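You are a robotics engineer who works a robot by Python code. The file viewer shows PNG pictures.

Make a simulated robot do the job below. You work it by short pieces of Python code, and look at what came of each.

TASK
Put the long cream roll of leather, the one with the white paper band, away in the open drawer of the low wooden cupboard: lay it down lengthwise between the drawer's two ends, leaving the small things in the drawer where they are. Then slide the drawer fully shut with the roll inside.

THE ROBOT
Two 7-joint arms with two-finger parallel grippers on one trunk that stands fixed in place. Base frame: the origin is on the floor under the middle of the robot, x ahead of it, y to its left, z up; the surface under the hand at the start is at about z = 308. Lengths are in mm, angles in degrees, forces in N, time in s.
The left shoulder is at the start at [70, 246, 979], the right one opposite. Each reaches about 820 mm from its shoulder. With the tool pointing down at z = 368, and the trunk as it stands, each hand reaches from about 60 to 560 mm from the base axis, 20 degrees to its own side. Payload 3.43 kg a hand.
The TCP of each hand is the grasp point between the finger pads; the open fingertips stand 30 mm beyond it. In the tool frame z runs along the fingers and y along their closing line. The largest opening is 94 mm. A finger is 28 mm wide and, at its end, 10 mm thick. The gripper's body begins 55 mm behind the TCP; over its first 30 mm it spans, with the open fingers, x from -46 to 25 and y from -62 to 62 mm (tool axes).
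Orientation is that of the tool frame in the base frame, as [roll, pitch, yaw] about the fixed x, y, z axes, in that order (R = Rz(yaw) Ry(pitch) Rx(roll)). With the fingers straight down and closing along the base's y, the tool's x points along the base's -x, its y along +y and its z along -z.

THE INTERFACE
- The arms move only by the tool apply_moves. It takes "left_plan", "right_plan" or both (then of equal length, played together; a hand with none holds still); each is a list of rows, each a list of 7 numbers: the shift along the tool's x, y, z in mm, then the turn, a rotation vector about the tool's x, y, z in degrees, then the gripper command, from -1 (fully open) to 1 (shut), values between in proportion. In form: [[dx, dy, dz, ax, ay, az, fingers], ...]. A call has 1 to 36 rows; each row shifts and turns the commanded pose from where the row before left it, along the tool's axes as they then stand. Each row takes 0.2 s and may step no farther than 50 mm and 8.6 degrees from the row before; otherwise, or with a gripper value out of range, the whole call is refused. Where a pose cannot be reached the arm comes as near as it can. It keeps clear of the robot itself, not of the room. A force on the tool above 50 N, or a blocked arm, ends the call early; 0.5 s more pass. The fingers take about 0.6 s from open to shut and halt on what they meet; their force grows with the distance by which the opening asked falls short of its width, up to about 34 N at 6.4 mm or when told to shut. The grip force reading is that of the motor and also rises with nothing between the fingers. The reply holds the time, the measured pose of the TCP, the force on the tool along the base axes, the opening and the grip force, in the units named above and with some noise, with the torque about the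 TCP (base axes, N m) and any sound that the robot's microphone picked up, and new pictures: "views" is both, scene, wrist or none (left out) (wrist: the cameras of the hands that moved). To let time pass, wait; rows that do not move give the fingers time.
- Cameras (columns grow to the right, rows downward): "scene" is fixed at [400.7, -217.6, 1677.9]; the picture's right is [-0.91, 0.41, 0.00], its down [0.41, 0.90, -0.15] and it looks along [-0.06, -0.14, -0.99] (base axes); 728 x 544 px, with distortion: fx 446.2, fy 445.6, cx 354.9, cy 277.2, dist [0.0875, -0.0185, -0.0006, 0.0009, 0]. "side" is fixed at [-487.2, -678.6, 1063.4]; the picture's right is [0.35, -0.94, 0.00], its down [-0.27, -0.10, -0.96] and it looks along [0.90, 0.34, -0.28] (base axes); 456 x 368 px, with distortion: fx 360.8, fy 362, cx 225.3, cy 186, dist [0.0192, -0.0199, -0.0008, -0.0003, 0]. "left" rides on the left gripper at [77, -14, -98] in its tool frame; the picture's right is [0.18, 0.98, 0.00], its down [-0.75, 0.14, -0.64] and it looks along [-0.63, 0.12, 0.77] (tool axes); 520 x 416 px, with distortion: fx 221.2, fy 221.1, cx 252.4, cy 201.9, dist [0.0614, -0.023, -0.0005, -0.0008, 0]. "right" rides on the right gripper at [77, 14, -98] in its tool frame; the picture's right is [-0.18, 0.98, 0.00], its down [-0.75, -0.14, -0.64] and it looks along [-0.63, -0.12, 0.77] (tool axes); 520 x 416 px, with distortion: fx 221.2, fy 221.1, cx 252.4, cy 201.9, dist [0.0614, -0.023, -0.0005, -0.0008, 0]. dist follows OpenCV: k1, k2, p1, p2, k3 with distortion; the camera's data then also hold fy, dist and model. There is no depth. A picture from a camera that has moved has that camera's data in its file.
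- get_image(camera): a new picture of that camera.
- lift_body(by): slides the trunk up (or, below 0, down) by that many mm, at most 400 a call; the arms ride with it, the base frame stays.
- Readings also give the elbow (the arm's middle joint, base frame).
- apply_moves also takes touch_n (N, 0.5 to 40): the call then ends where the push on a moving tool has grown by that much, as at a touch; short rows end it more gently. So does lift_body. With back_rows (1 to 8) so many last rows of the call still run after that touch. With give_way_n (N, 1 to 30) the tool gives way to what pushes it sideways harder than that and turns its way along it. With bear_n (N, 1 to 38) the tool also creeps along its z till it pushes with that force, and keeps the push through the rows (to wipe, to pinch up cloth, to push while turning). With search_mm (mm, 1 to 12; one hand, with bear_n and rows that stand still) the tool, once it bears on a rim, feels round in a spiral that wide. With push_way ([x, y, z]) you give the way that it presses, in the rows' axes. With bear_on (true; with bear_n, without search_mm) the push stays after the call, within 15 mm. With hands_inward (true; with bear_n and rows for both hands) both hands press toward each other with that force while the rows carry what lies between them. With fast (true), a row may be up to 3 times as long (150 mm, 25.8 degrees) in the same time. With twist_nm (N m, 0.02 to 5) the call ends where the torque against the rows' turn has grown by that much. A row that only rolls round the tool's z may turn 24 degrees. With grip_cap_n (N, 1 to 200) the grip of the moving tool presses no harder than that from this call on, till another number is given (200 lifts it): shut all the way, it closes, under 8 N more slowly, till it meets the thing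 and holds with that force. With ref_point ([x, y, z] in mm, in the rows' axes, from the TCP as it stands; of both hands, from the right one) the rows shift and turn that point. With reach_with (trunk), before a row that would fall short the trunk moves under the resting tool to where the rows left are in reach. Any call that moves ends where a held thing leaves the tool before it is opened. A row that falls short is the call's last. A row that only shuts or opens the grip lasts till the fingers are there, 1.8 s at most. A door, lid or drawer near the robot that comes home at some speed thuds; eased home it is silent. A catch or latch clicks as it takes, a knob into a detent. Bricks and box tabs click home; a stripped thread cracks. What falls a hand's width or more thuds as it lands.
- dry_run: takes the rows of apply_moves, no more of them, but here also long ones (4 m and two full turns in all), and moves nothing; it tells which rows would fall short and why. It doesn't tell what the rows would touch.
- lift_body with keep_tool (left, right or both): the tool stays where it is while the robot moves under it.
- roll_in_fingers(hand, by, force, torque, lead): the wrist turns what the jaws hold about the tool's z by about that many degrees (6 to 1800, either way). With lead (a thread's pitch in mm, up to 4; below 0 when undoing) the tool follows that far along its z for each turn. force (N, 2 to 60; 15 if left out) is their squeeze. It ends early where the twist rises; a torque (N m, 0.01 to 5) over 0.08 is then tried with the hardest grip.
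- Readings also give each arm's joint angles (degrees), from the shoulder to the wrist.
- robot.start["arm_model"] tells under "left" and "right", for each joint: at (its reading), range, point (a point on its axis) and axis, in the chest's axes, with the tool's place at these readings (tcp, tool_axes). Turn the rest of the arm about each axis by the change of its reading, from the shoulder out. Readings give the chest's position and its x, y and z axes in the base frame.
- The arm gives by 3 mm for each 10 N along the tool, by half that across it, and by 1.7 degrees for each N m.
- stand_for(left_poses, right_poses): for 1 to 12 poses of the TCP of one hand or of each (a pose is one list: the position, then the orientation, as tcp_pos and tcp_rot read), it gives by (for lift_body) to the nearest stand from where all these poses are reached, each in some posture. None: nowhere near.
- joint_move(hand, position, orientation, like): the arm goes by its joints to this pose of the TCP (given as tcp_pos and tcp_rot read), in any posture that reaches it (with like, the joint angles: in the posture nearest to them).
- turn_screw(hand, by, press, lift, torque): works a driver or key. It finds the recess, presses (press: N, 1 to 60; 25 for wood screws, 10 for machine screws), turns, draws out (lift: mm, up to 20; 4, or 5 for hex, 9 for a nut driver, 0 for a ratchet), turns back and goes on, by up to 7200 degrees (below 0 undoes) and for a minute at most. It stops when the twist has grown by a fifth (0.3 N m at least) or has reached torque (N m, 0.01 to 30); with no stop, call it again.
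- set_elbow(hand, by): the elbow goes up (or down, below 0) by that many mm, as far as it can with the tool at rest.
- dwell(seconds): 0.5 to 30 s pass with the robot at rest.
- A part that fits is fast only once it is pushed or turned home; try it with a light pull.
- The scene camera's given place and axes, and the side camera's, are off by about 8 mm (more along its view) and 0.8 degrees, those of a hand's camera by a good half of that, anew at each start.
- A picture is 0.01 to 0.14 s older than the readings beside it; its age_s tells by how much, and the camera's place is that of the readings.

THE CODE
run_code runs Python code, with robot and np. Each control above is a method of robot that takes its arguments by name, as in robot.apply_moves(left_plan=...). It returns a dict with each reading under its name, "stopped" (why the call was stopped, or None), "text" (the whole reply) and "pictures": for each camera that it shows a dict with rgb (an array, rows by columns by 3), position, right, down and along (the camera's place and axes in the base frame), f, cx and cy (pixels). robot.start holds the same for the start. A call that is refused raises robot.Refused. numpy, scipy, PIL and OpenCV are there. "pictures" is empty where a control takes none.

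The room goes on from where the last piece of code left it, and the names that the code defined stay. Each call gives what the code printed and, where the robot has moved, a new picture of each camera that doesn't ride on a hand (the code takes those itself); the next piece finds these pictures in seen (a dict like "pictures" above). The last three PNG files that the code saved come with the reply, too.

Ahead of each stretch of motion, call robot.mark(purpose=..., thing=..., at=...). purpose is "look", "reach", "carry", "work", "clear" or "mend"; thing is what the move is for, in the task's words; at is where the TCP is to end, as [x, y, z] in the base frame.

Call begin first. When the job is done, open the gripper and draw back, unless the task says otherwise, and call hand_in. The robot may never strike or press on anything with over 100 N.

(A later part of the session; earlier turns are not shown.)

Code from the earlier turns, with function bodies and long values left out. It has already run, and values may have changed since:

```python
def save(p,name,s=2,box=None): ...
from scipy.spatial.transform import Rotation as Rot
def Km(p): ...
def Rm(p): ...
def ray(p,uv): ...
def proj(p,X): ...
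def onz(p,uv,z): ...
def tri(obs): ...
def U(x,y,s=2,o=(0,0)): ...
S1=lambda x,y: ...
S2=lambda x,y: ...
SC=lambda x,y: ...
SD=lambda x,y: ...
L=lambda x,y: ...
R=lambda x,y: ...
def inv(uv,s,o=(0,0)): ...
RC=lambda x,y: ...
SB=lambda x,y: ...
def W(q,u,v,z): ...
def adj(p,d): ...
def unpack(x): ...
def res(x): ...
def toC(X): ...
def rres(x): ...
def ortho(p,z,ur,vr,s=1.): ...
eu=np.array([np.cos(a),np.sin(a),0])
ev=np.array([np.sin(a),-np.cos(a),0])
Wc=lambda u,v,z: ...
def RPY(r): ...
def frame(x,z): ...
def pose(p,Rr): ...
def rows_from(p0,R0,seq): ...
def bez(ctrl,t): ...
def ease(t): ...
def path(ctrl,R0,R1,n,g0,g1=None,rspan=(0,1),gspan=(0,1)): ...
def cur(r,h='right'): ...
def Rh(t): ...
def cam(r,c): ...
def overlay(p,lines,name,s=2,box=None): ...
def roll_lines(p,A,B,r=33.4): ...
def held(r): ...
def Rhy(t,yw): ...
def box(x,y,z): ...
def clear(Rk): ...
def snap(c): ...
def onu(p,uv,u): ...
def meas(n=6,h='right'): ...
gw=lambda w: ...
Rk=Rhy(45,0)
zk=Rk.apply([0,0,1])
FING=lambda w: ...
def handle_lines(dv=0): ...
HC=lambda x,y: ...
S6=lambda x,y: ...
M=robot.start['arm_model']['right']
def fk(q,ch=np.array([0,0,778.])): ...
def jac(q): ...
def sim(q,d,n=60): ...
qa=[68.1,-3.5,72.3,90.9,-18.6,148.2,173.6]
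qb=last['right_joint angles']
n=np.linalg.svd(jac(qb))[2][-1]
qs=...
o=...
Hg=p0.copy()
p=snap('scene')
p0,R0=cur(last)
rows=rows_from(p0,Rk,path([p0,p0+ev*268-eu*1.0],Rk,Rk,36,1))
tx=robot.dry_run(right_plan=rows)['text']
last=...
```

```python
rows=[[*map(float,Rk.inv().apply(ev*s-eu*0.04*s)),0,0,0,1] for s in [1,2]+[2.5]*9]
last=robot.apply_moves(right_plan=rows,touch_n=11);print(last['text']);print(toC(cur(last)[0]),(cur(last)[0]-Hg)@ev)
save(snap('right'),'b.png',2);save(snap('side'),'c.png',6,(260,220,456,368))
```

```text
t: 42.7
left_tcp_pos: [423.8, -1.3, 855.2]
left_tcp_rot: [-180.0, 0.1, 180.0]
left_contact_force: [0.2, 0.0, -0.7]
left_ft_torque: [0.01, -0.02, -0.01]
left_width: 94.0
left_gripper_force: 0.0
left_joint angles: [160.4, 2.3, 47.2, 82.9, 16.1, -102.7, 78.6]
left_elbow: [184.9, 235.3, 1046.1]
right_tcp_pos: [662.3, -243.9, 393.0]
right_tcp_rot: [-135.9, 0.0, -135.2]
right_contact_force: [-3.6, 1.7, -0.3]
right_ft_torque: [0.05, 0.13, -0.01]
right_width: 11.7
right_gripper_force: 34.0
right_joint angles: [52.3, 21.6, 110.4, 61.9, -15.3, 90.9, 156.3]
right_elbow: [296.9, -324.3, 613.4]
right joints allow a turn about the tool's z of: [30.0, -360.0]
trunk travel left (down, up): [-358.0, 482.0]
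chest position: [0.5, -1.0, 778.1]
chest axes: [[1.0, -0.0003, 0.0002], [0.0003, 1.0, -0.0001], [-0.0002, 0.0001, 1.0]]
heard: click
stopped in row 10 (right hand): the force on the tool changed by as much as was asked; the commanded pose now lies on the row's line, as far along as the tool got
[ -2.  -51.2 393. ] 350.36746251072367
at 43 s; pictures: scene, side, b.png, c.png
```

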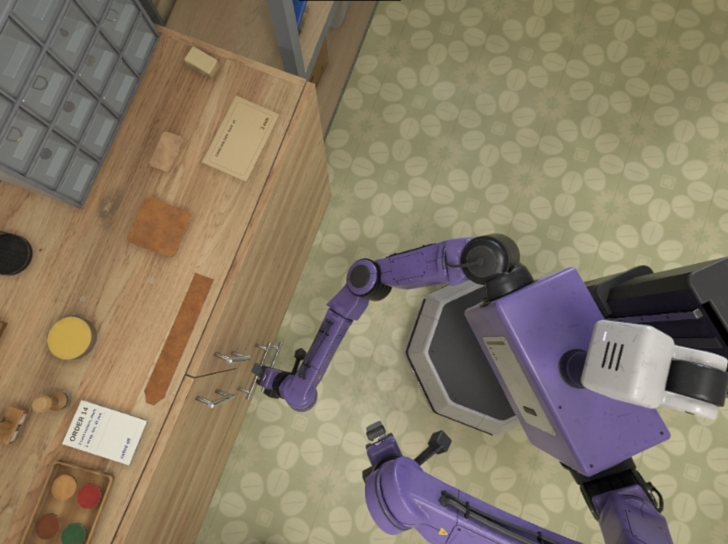

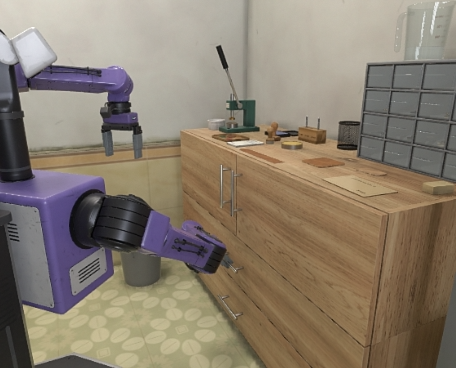

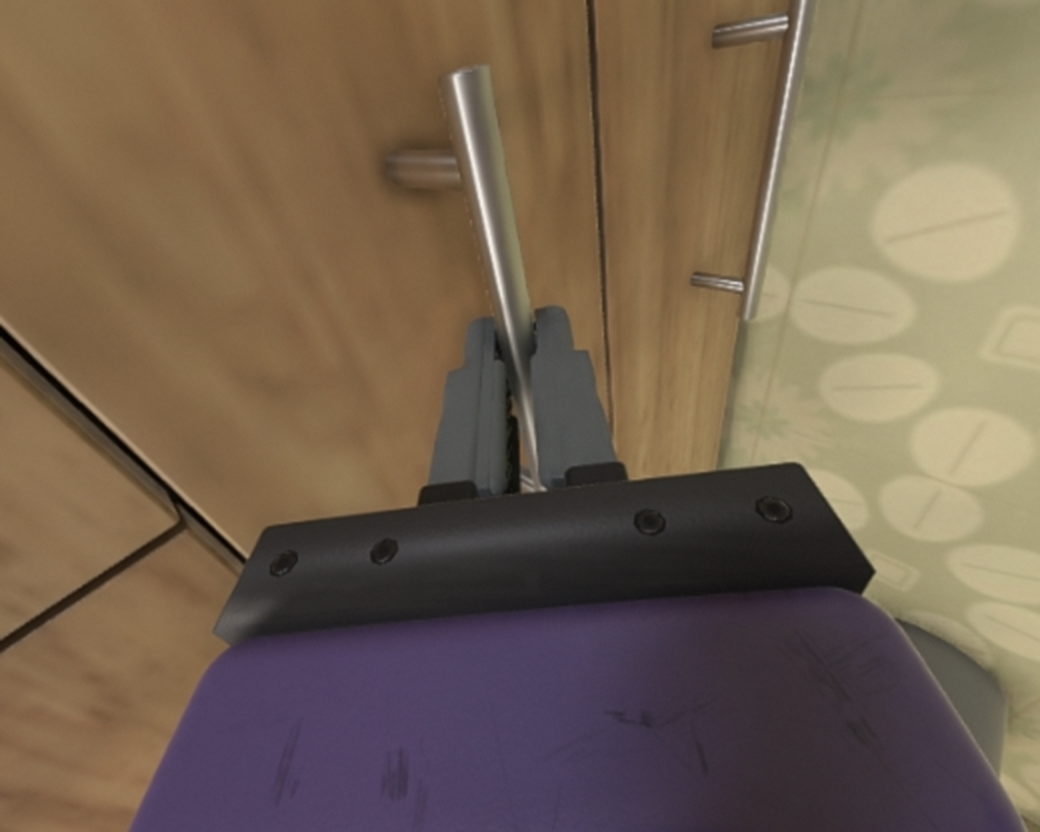

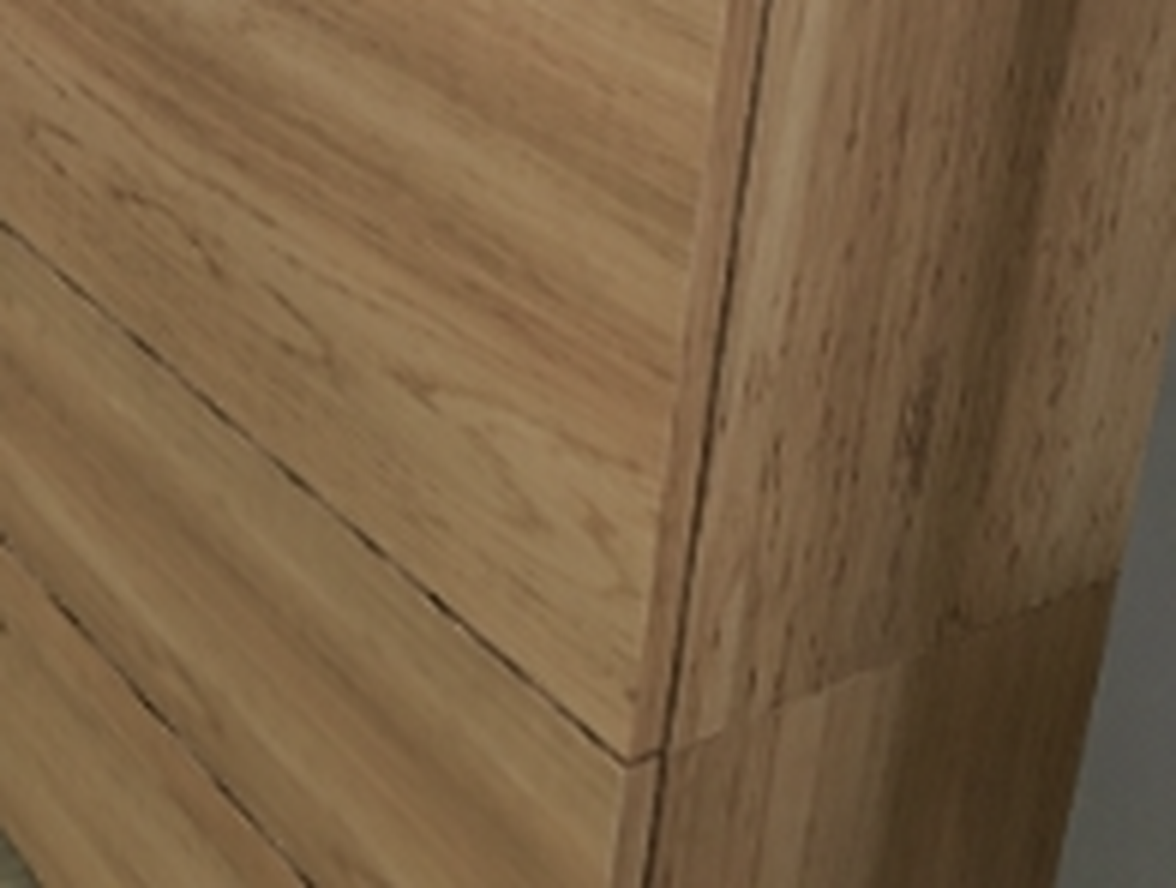

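```python
ph=snap('right');ps=snap('side')
def onv(p,uv,v):
    o,d=ray(p,uv);return o+d*((Wc(0,v,0)-o)@ev)/(d@ev)
for v in (-4,-2,0,2,4):
    a_,b_=onv(ph,U(717,36),v),onv(ph,U(695,279),v);print(v,toC(a_),toC(b_),np.linalg.norm(a_-b_),toC(onv(ph,U(396,168),v)))
ims=np.mean([np.asarray(snap('side')['rgb']).astype(float) for _ in range(6)],0);ps['rgb']=ims
overlay(ps,[np.linspace(Wc(-79,v,120),Wc(-79,v,450),40) for v in(-38,)]+[np.linspace(Wc(-62,0,120),Wc(-62,0,450),40)],'a.png',12,(205,250,265,330))
```

```text
-4 [-60.   -4.  184.3] [ 66.9  -4.  183.1] 126.8726320486044 [-60.2  -4.  381.8]
-2 [-59.6  -2.  180. ] [ 69.2  -2.  178.8] 128.8423029242048 [-59.9  -2.  380.6]
0 [-59.2  -0.  175.7] [ 71.6   0.  174.5] 130.81197379980512 [-59.5  -0.  379.4]
2 [-58.8   2.  171.4] [ 73.9   2.  170.2] 132.78164467540535 [-59.1   2.  378.2]
4 [-58.4   4.  167.1] [ 76.3   4.  165.9] 134.7513155510058 [-58.7   4.  377. ]
at 43 s; pictures: a.png
```

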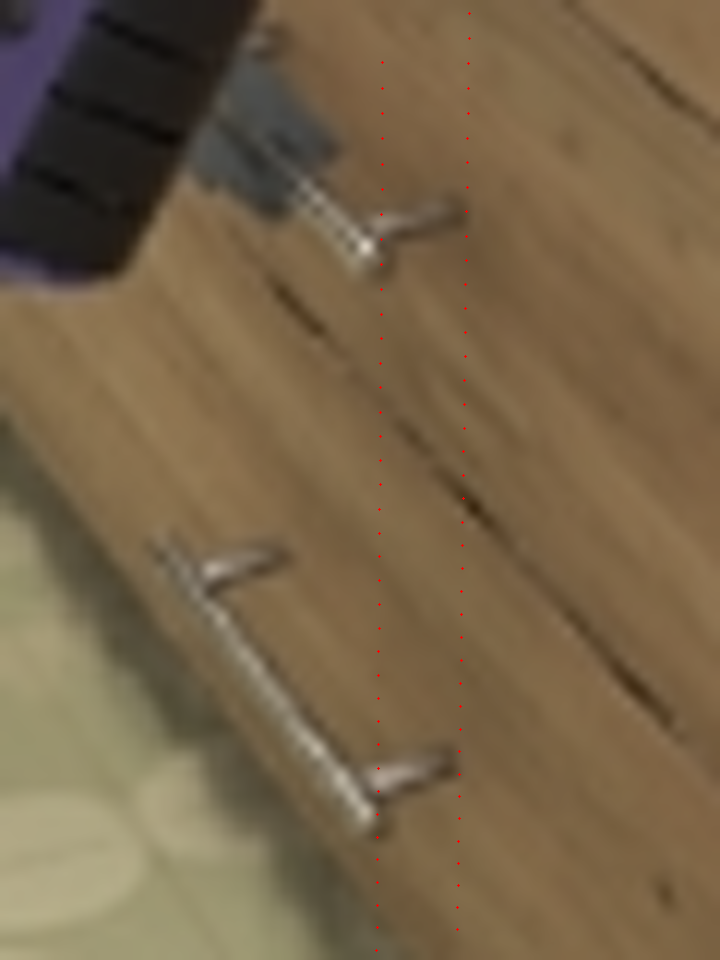

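```python
p0,R0=cur(last);end=p0-zk*100-ev*50
robot.mark(purpose="clear",thing="drawer handle",at=end.tolist())
rows=[[0,0,0,0,0,0,gw(30)]]+rows_from(p0,Rk,path([p0,p0-zk*80,end],Rk,Rk,8,gw(30),-1,gspan=(.5,.9)))
tx=robot.dry_run(right_plan=rows)['text'];print(tx)
if tx.startswith('every'):
    last=robot.apply_moves(right_plan=rows);print(last['text']);print(toC(cur(last)[0]))
    save(snap('right'),'b.png',2);save(snap('side'),'c.png',3)
    overlay(snap('side'),[np.linspace(Wc(-79,v,120),Wc(-79,v,450),40) for v in(-38,)]+[np.linspace(Wc(-62,0,120),Wc(-62,0,450),40)],'a.png',12,(205,250,265,330))
```

```text
every row is in reach
t: 45.6
left_tcp_pos: [423.9, -1.4, 855.0]
left_tcp_rot: [-180.0, 0.1, 180.0]
left_contact_force: [0.2, -0.1, -0.2]
left_ft_torque: [-0.02, 0.02, 0.01]
left_width: 94.0
left_gripper_force: 0.0
left_joint angles: [160.4, 2.2, 47.2, 82.9, 16.1, -102.7, 78.6]
left_elbow: [184.9, 235.3, 1046.1]
right_tcp_pos: [577.8, -160.1, 462.5]
right_tcp_rot: [-135.1, 0.0, -134.7]
right_contact_force: [0.6, -0.4, -0.4]
right_ft_torque: [0.0, 0.0, 0.02]
right_width: 93.9
right_gripper_force: 0.0
right_joint angles: [58.7, 25.9, 99.5, 89.5, -23.0, 122.0, 153.7]
right_elbow: [307.4, -349.1, 638.2]
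right joints allow a turn about the tool's z of: [50.0, -360.0]
trunk travel left (down, up): [-358.0, 482.0]
chest position: [0.5, -1.2, 778.0]
chest axes: [[1.0, 0.0, -0.0001], [0.0, 1.0, 0.0001], [0.0001, -0.0001, 1.0]]
[  -2.1 -170.2  462.5]
at 46 s; pictures: scene, side, b.png, c.png, a.png
```

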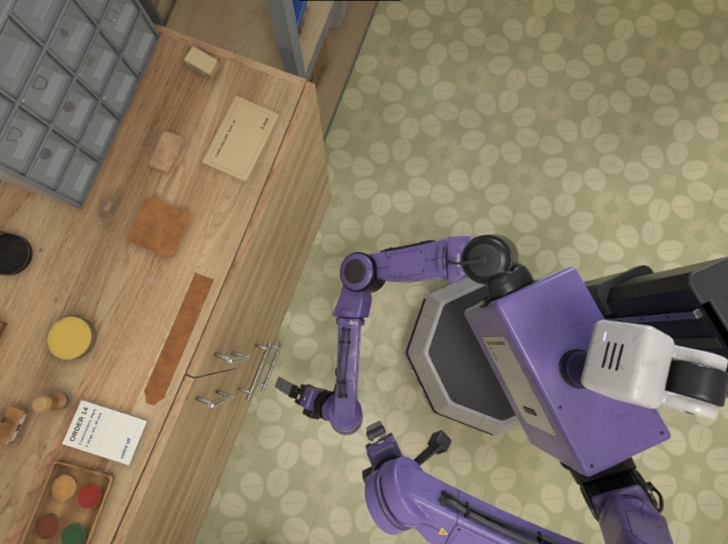

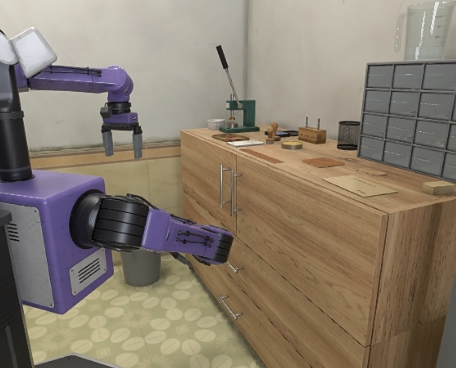

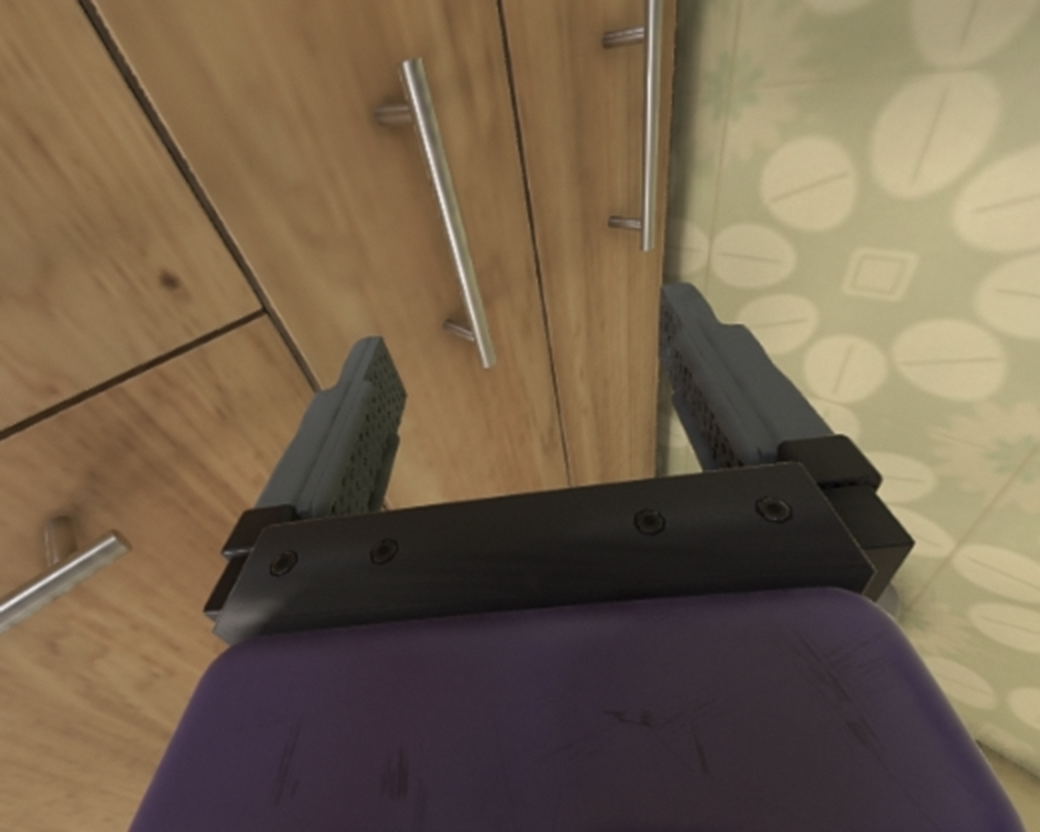

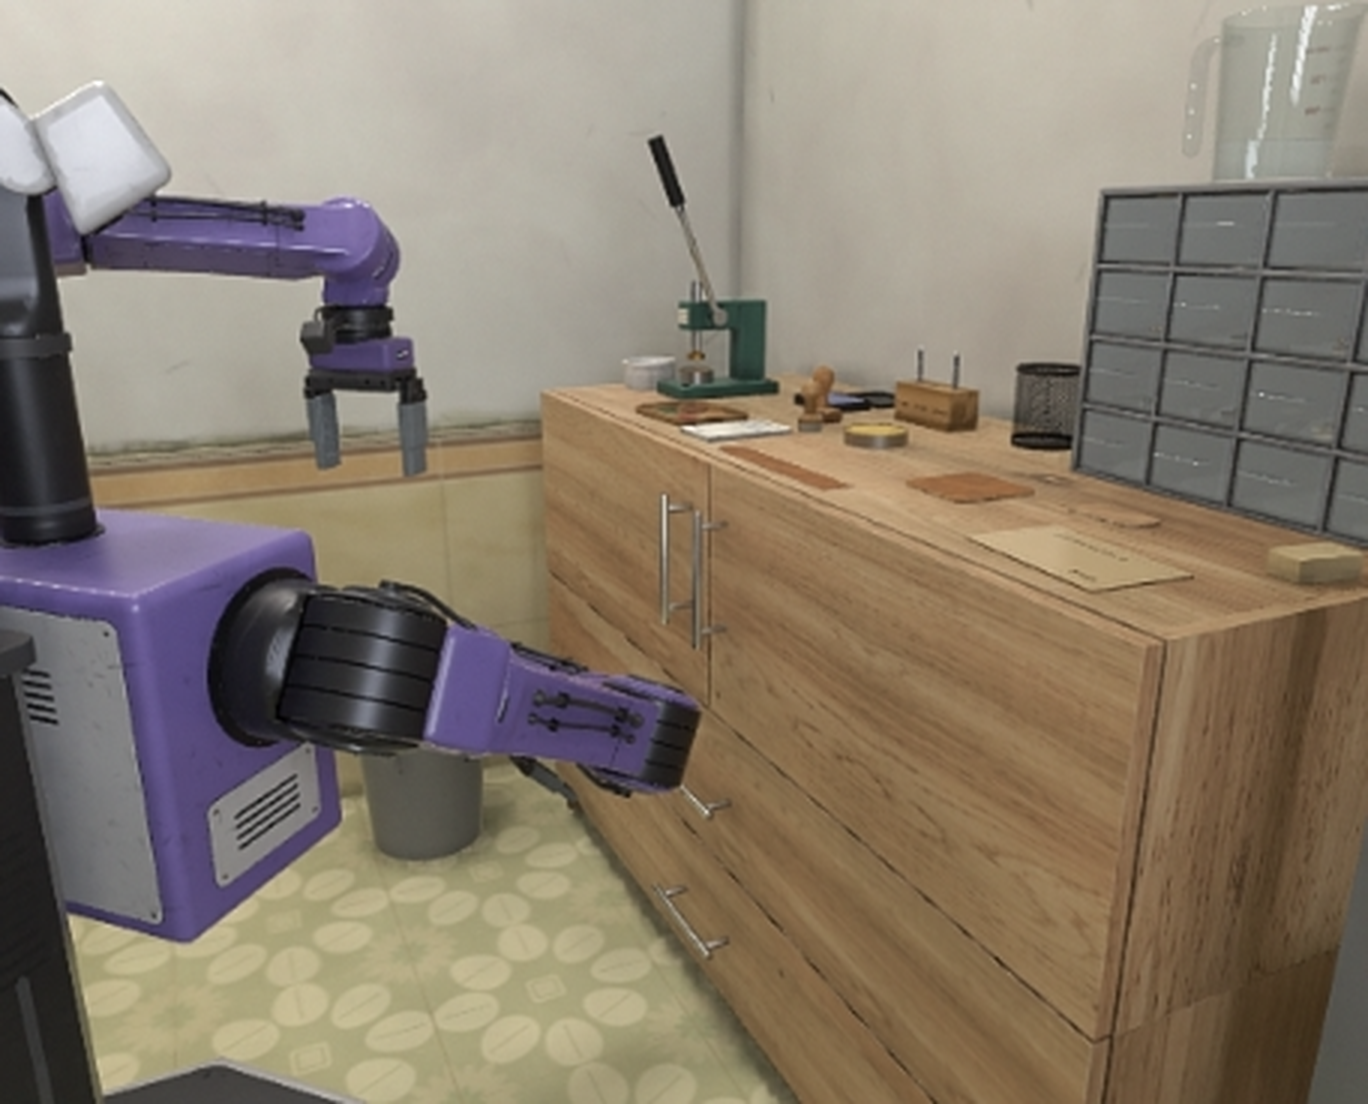

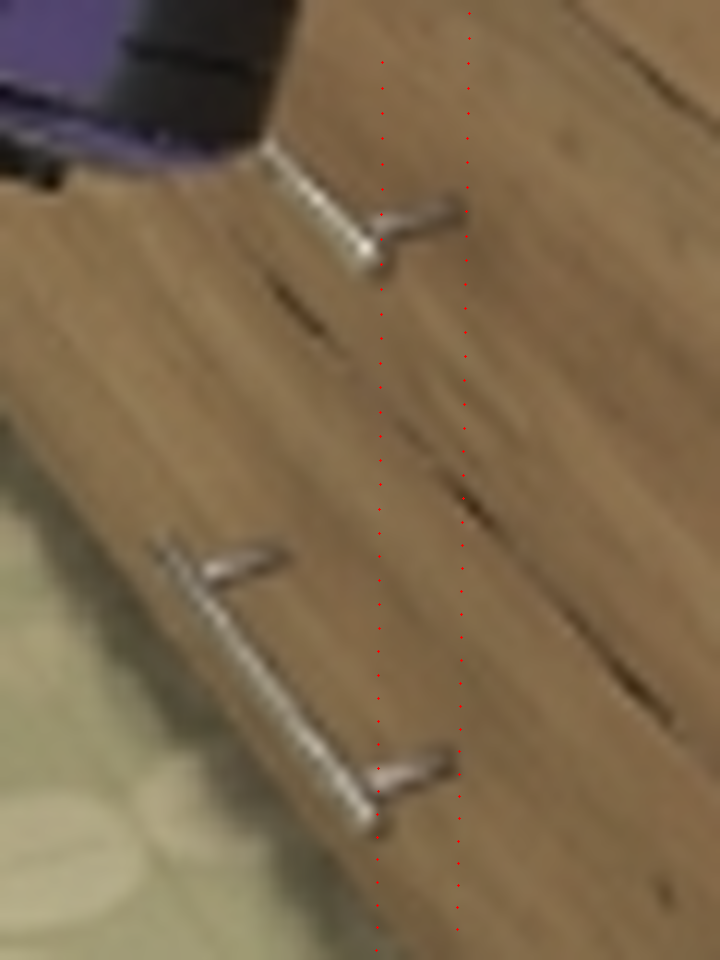

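Request:
hand_in()

```text
Handed in.
```

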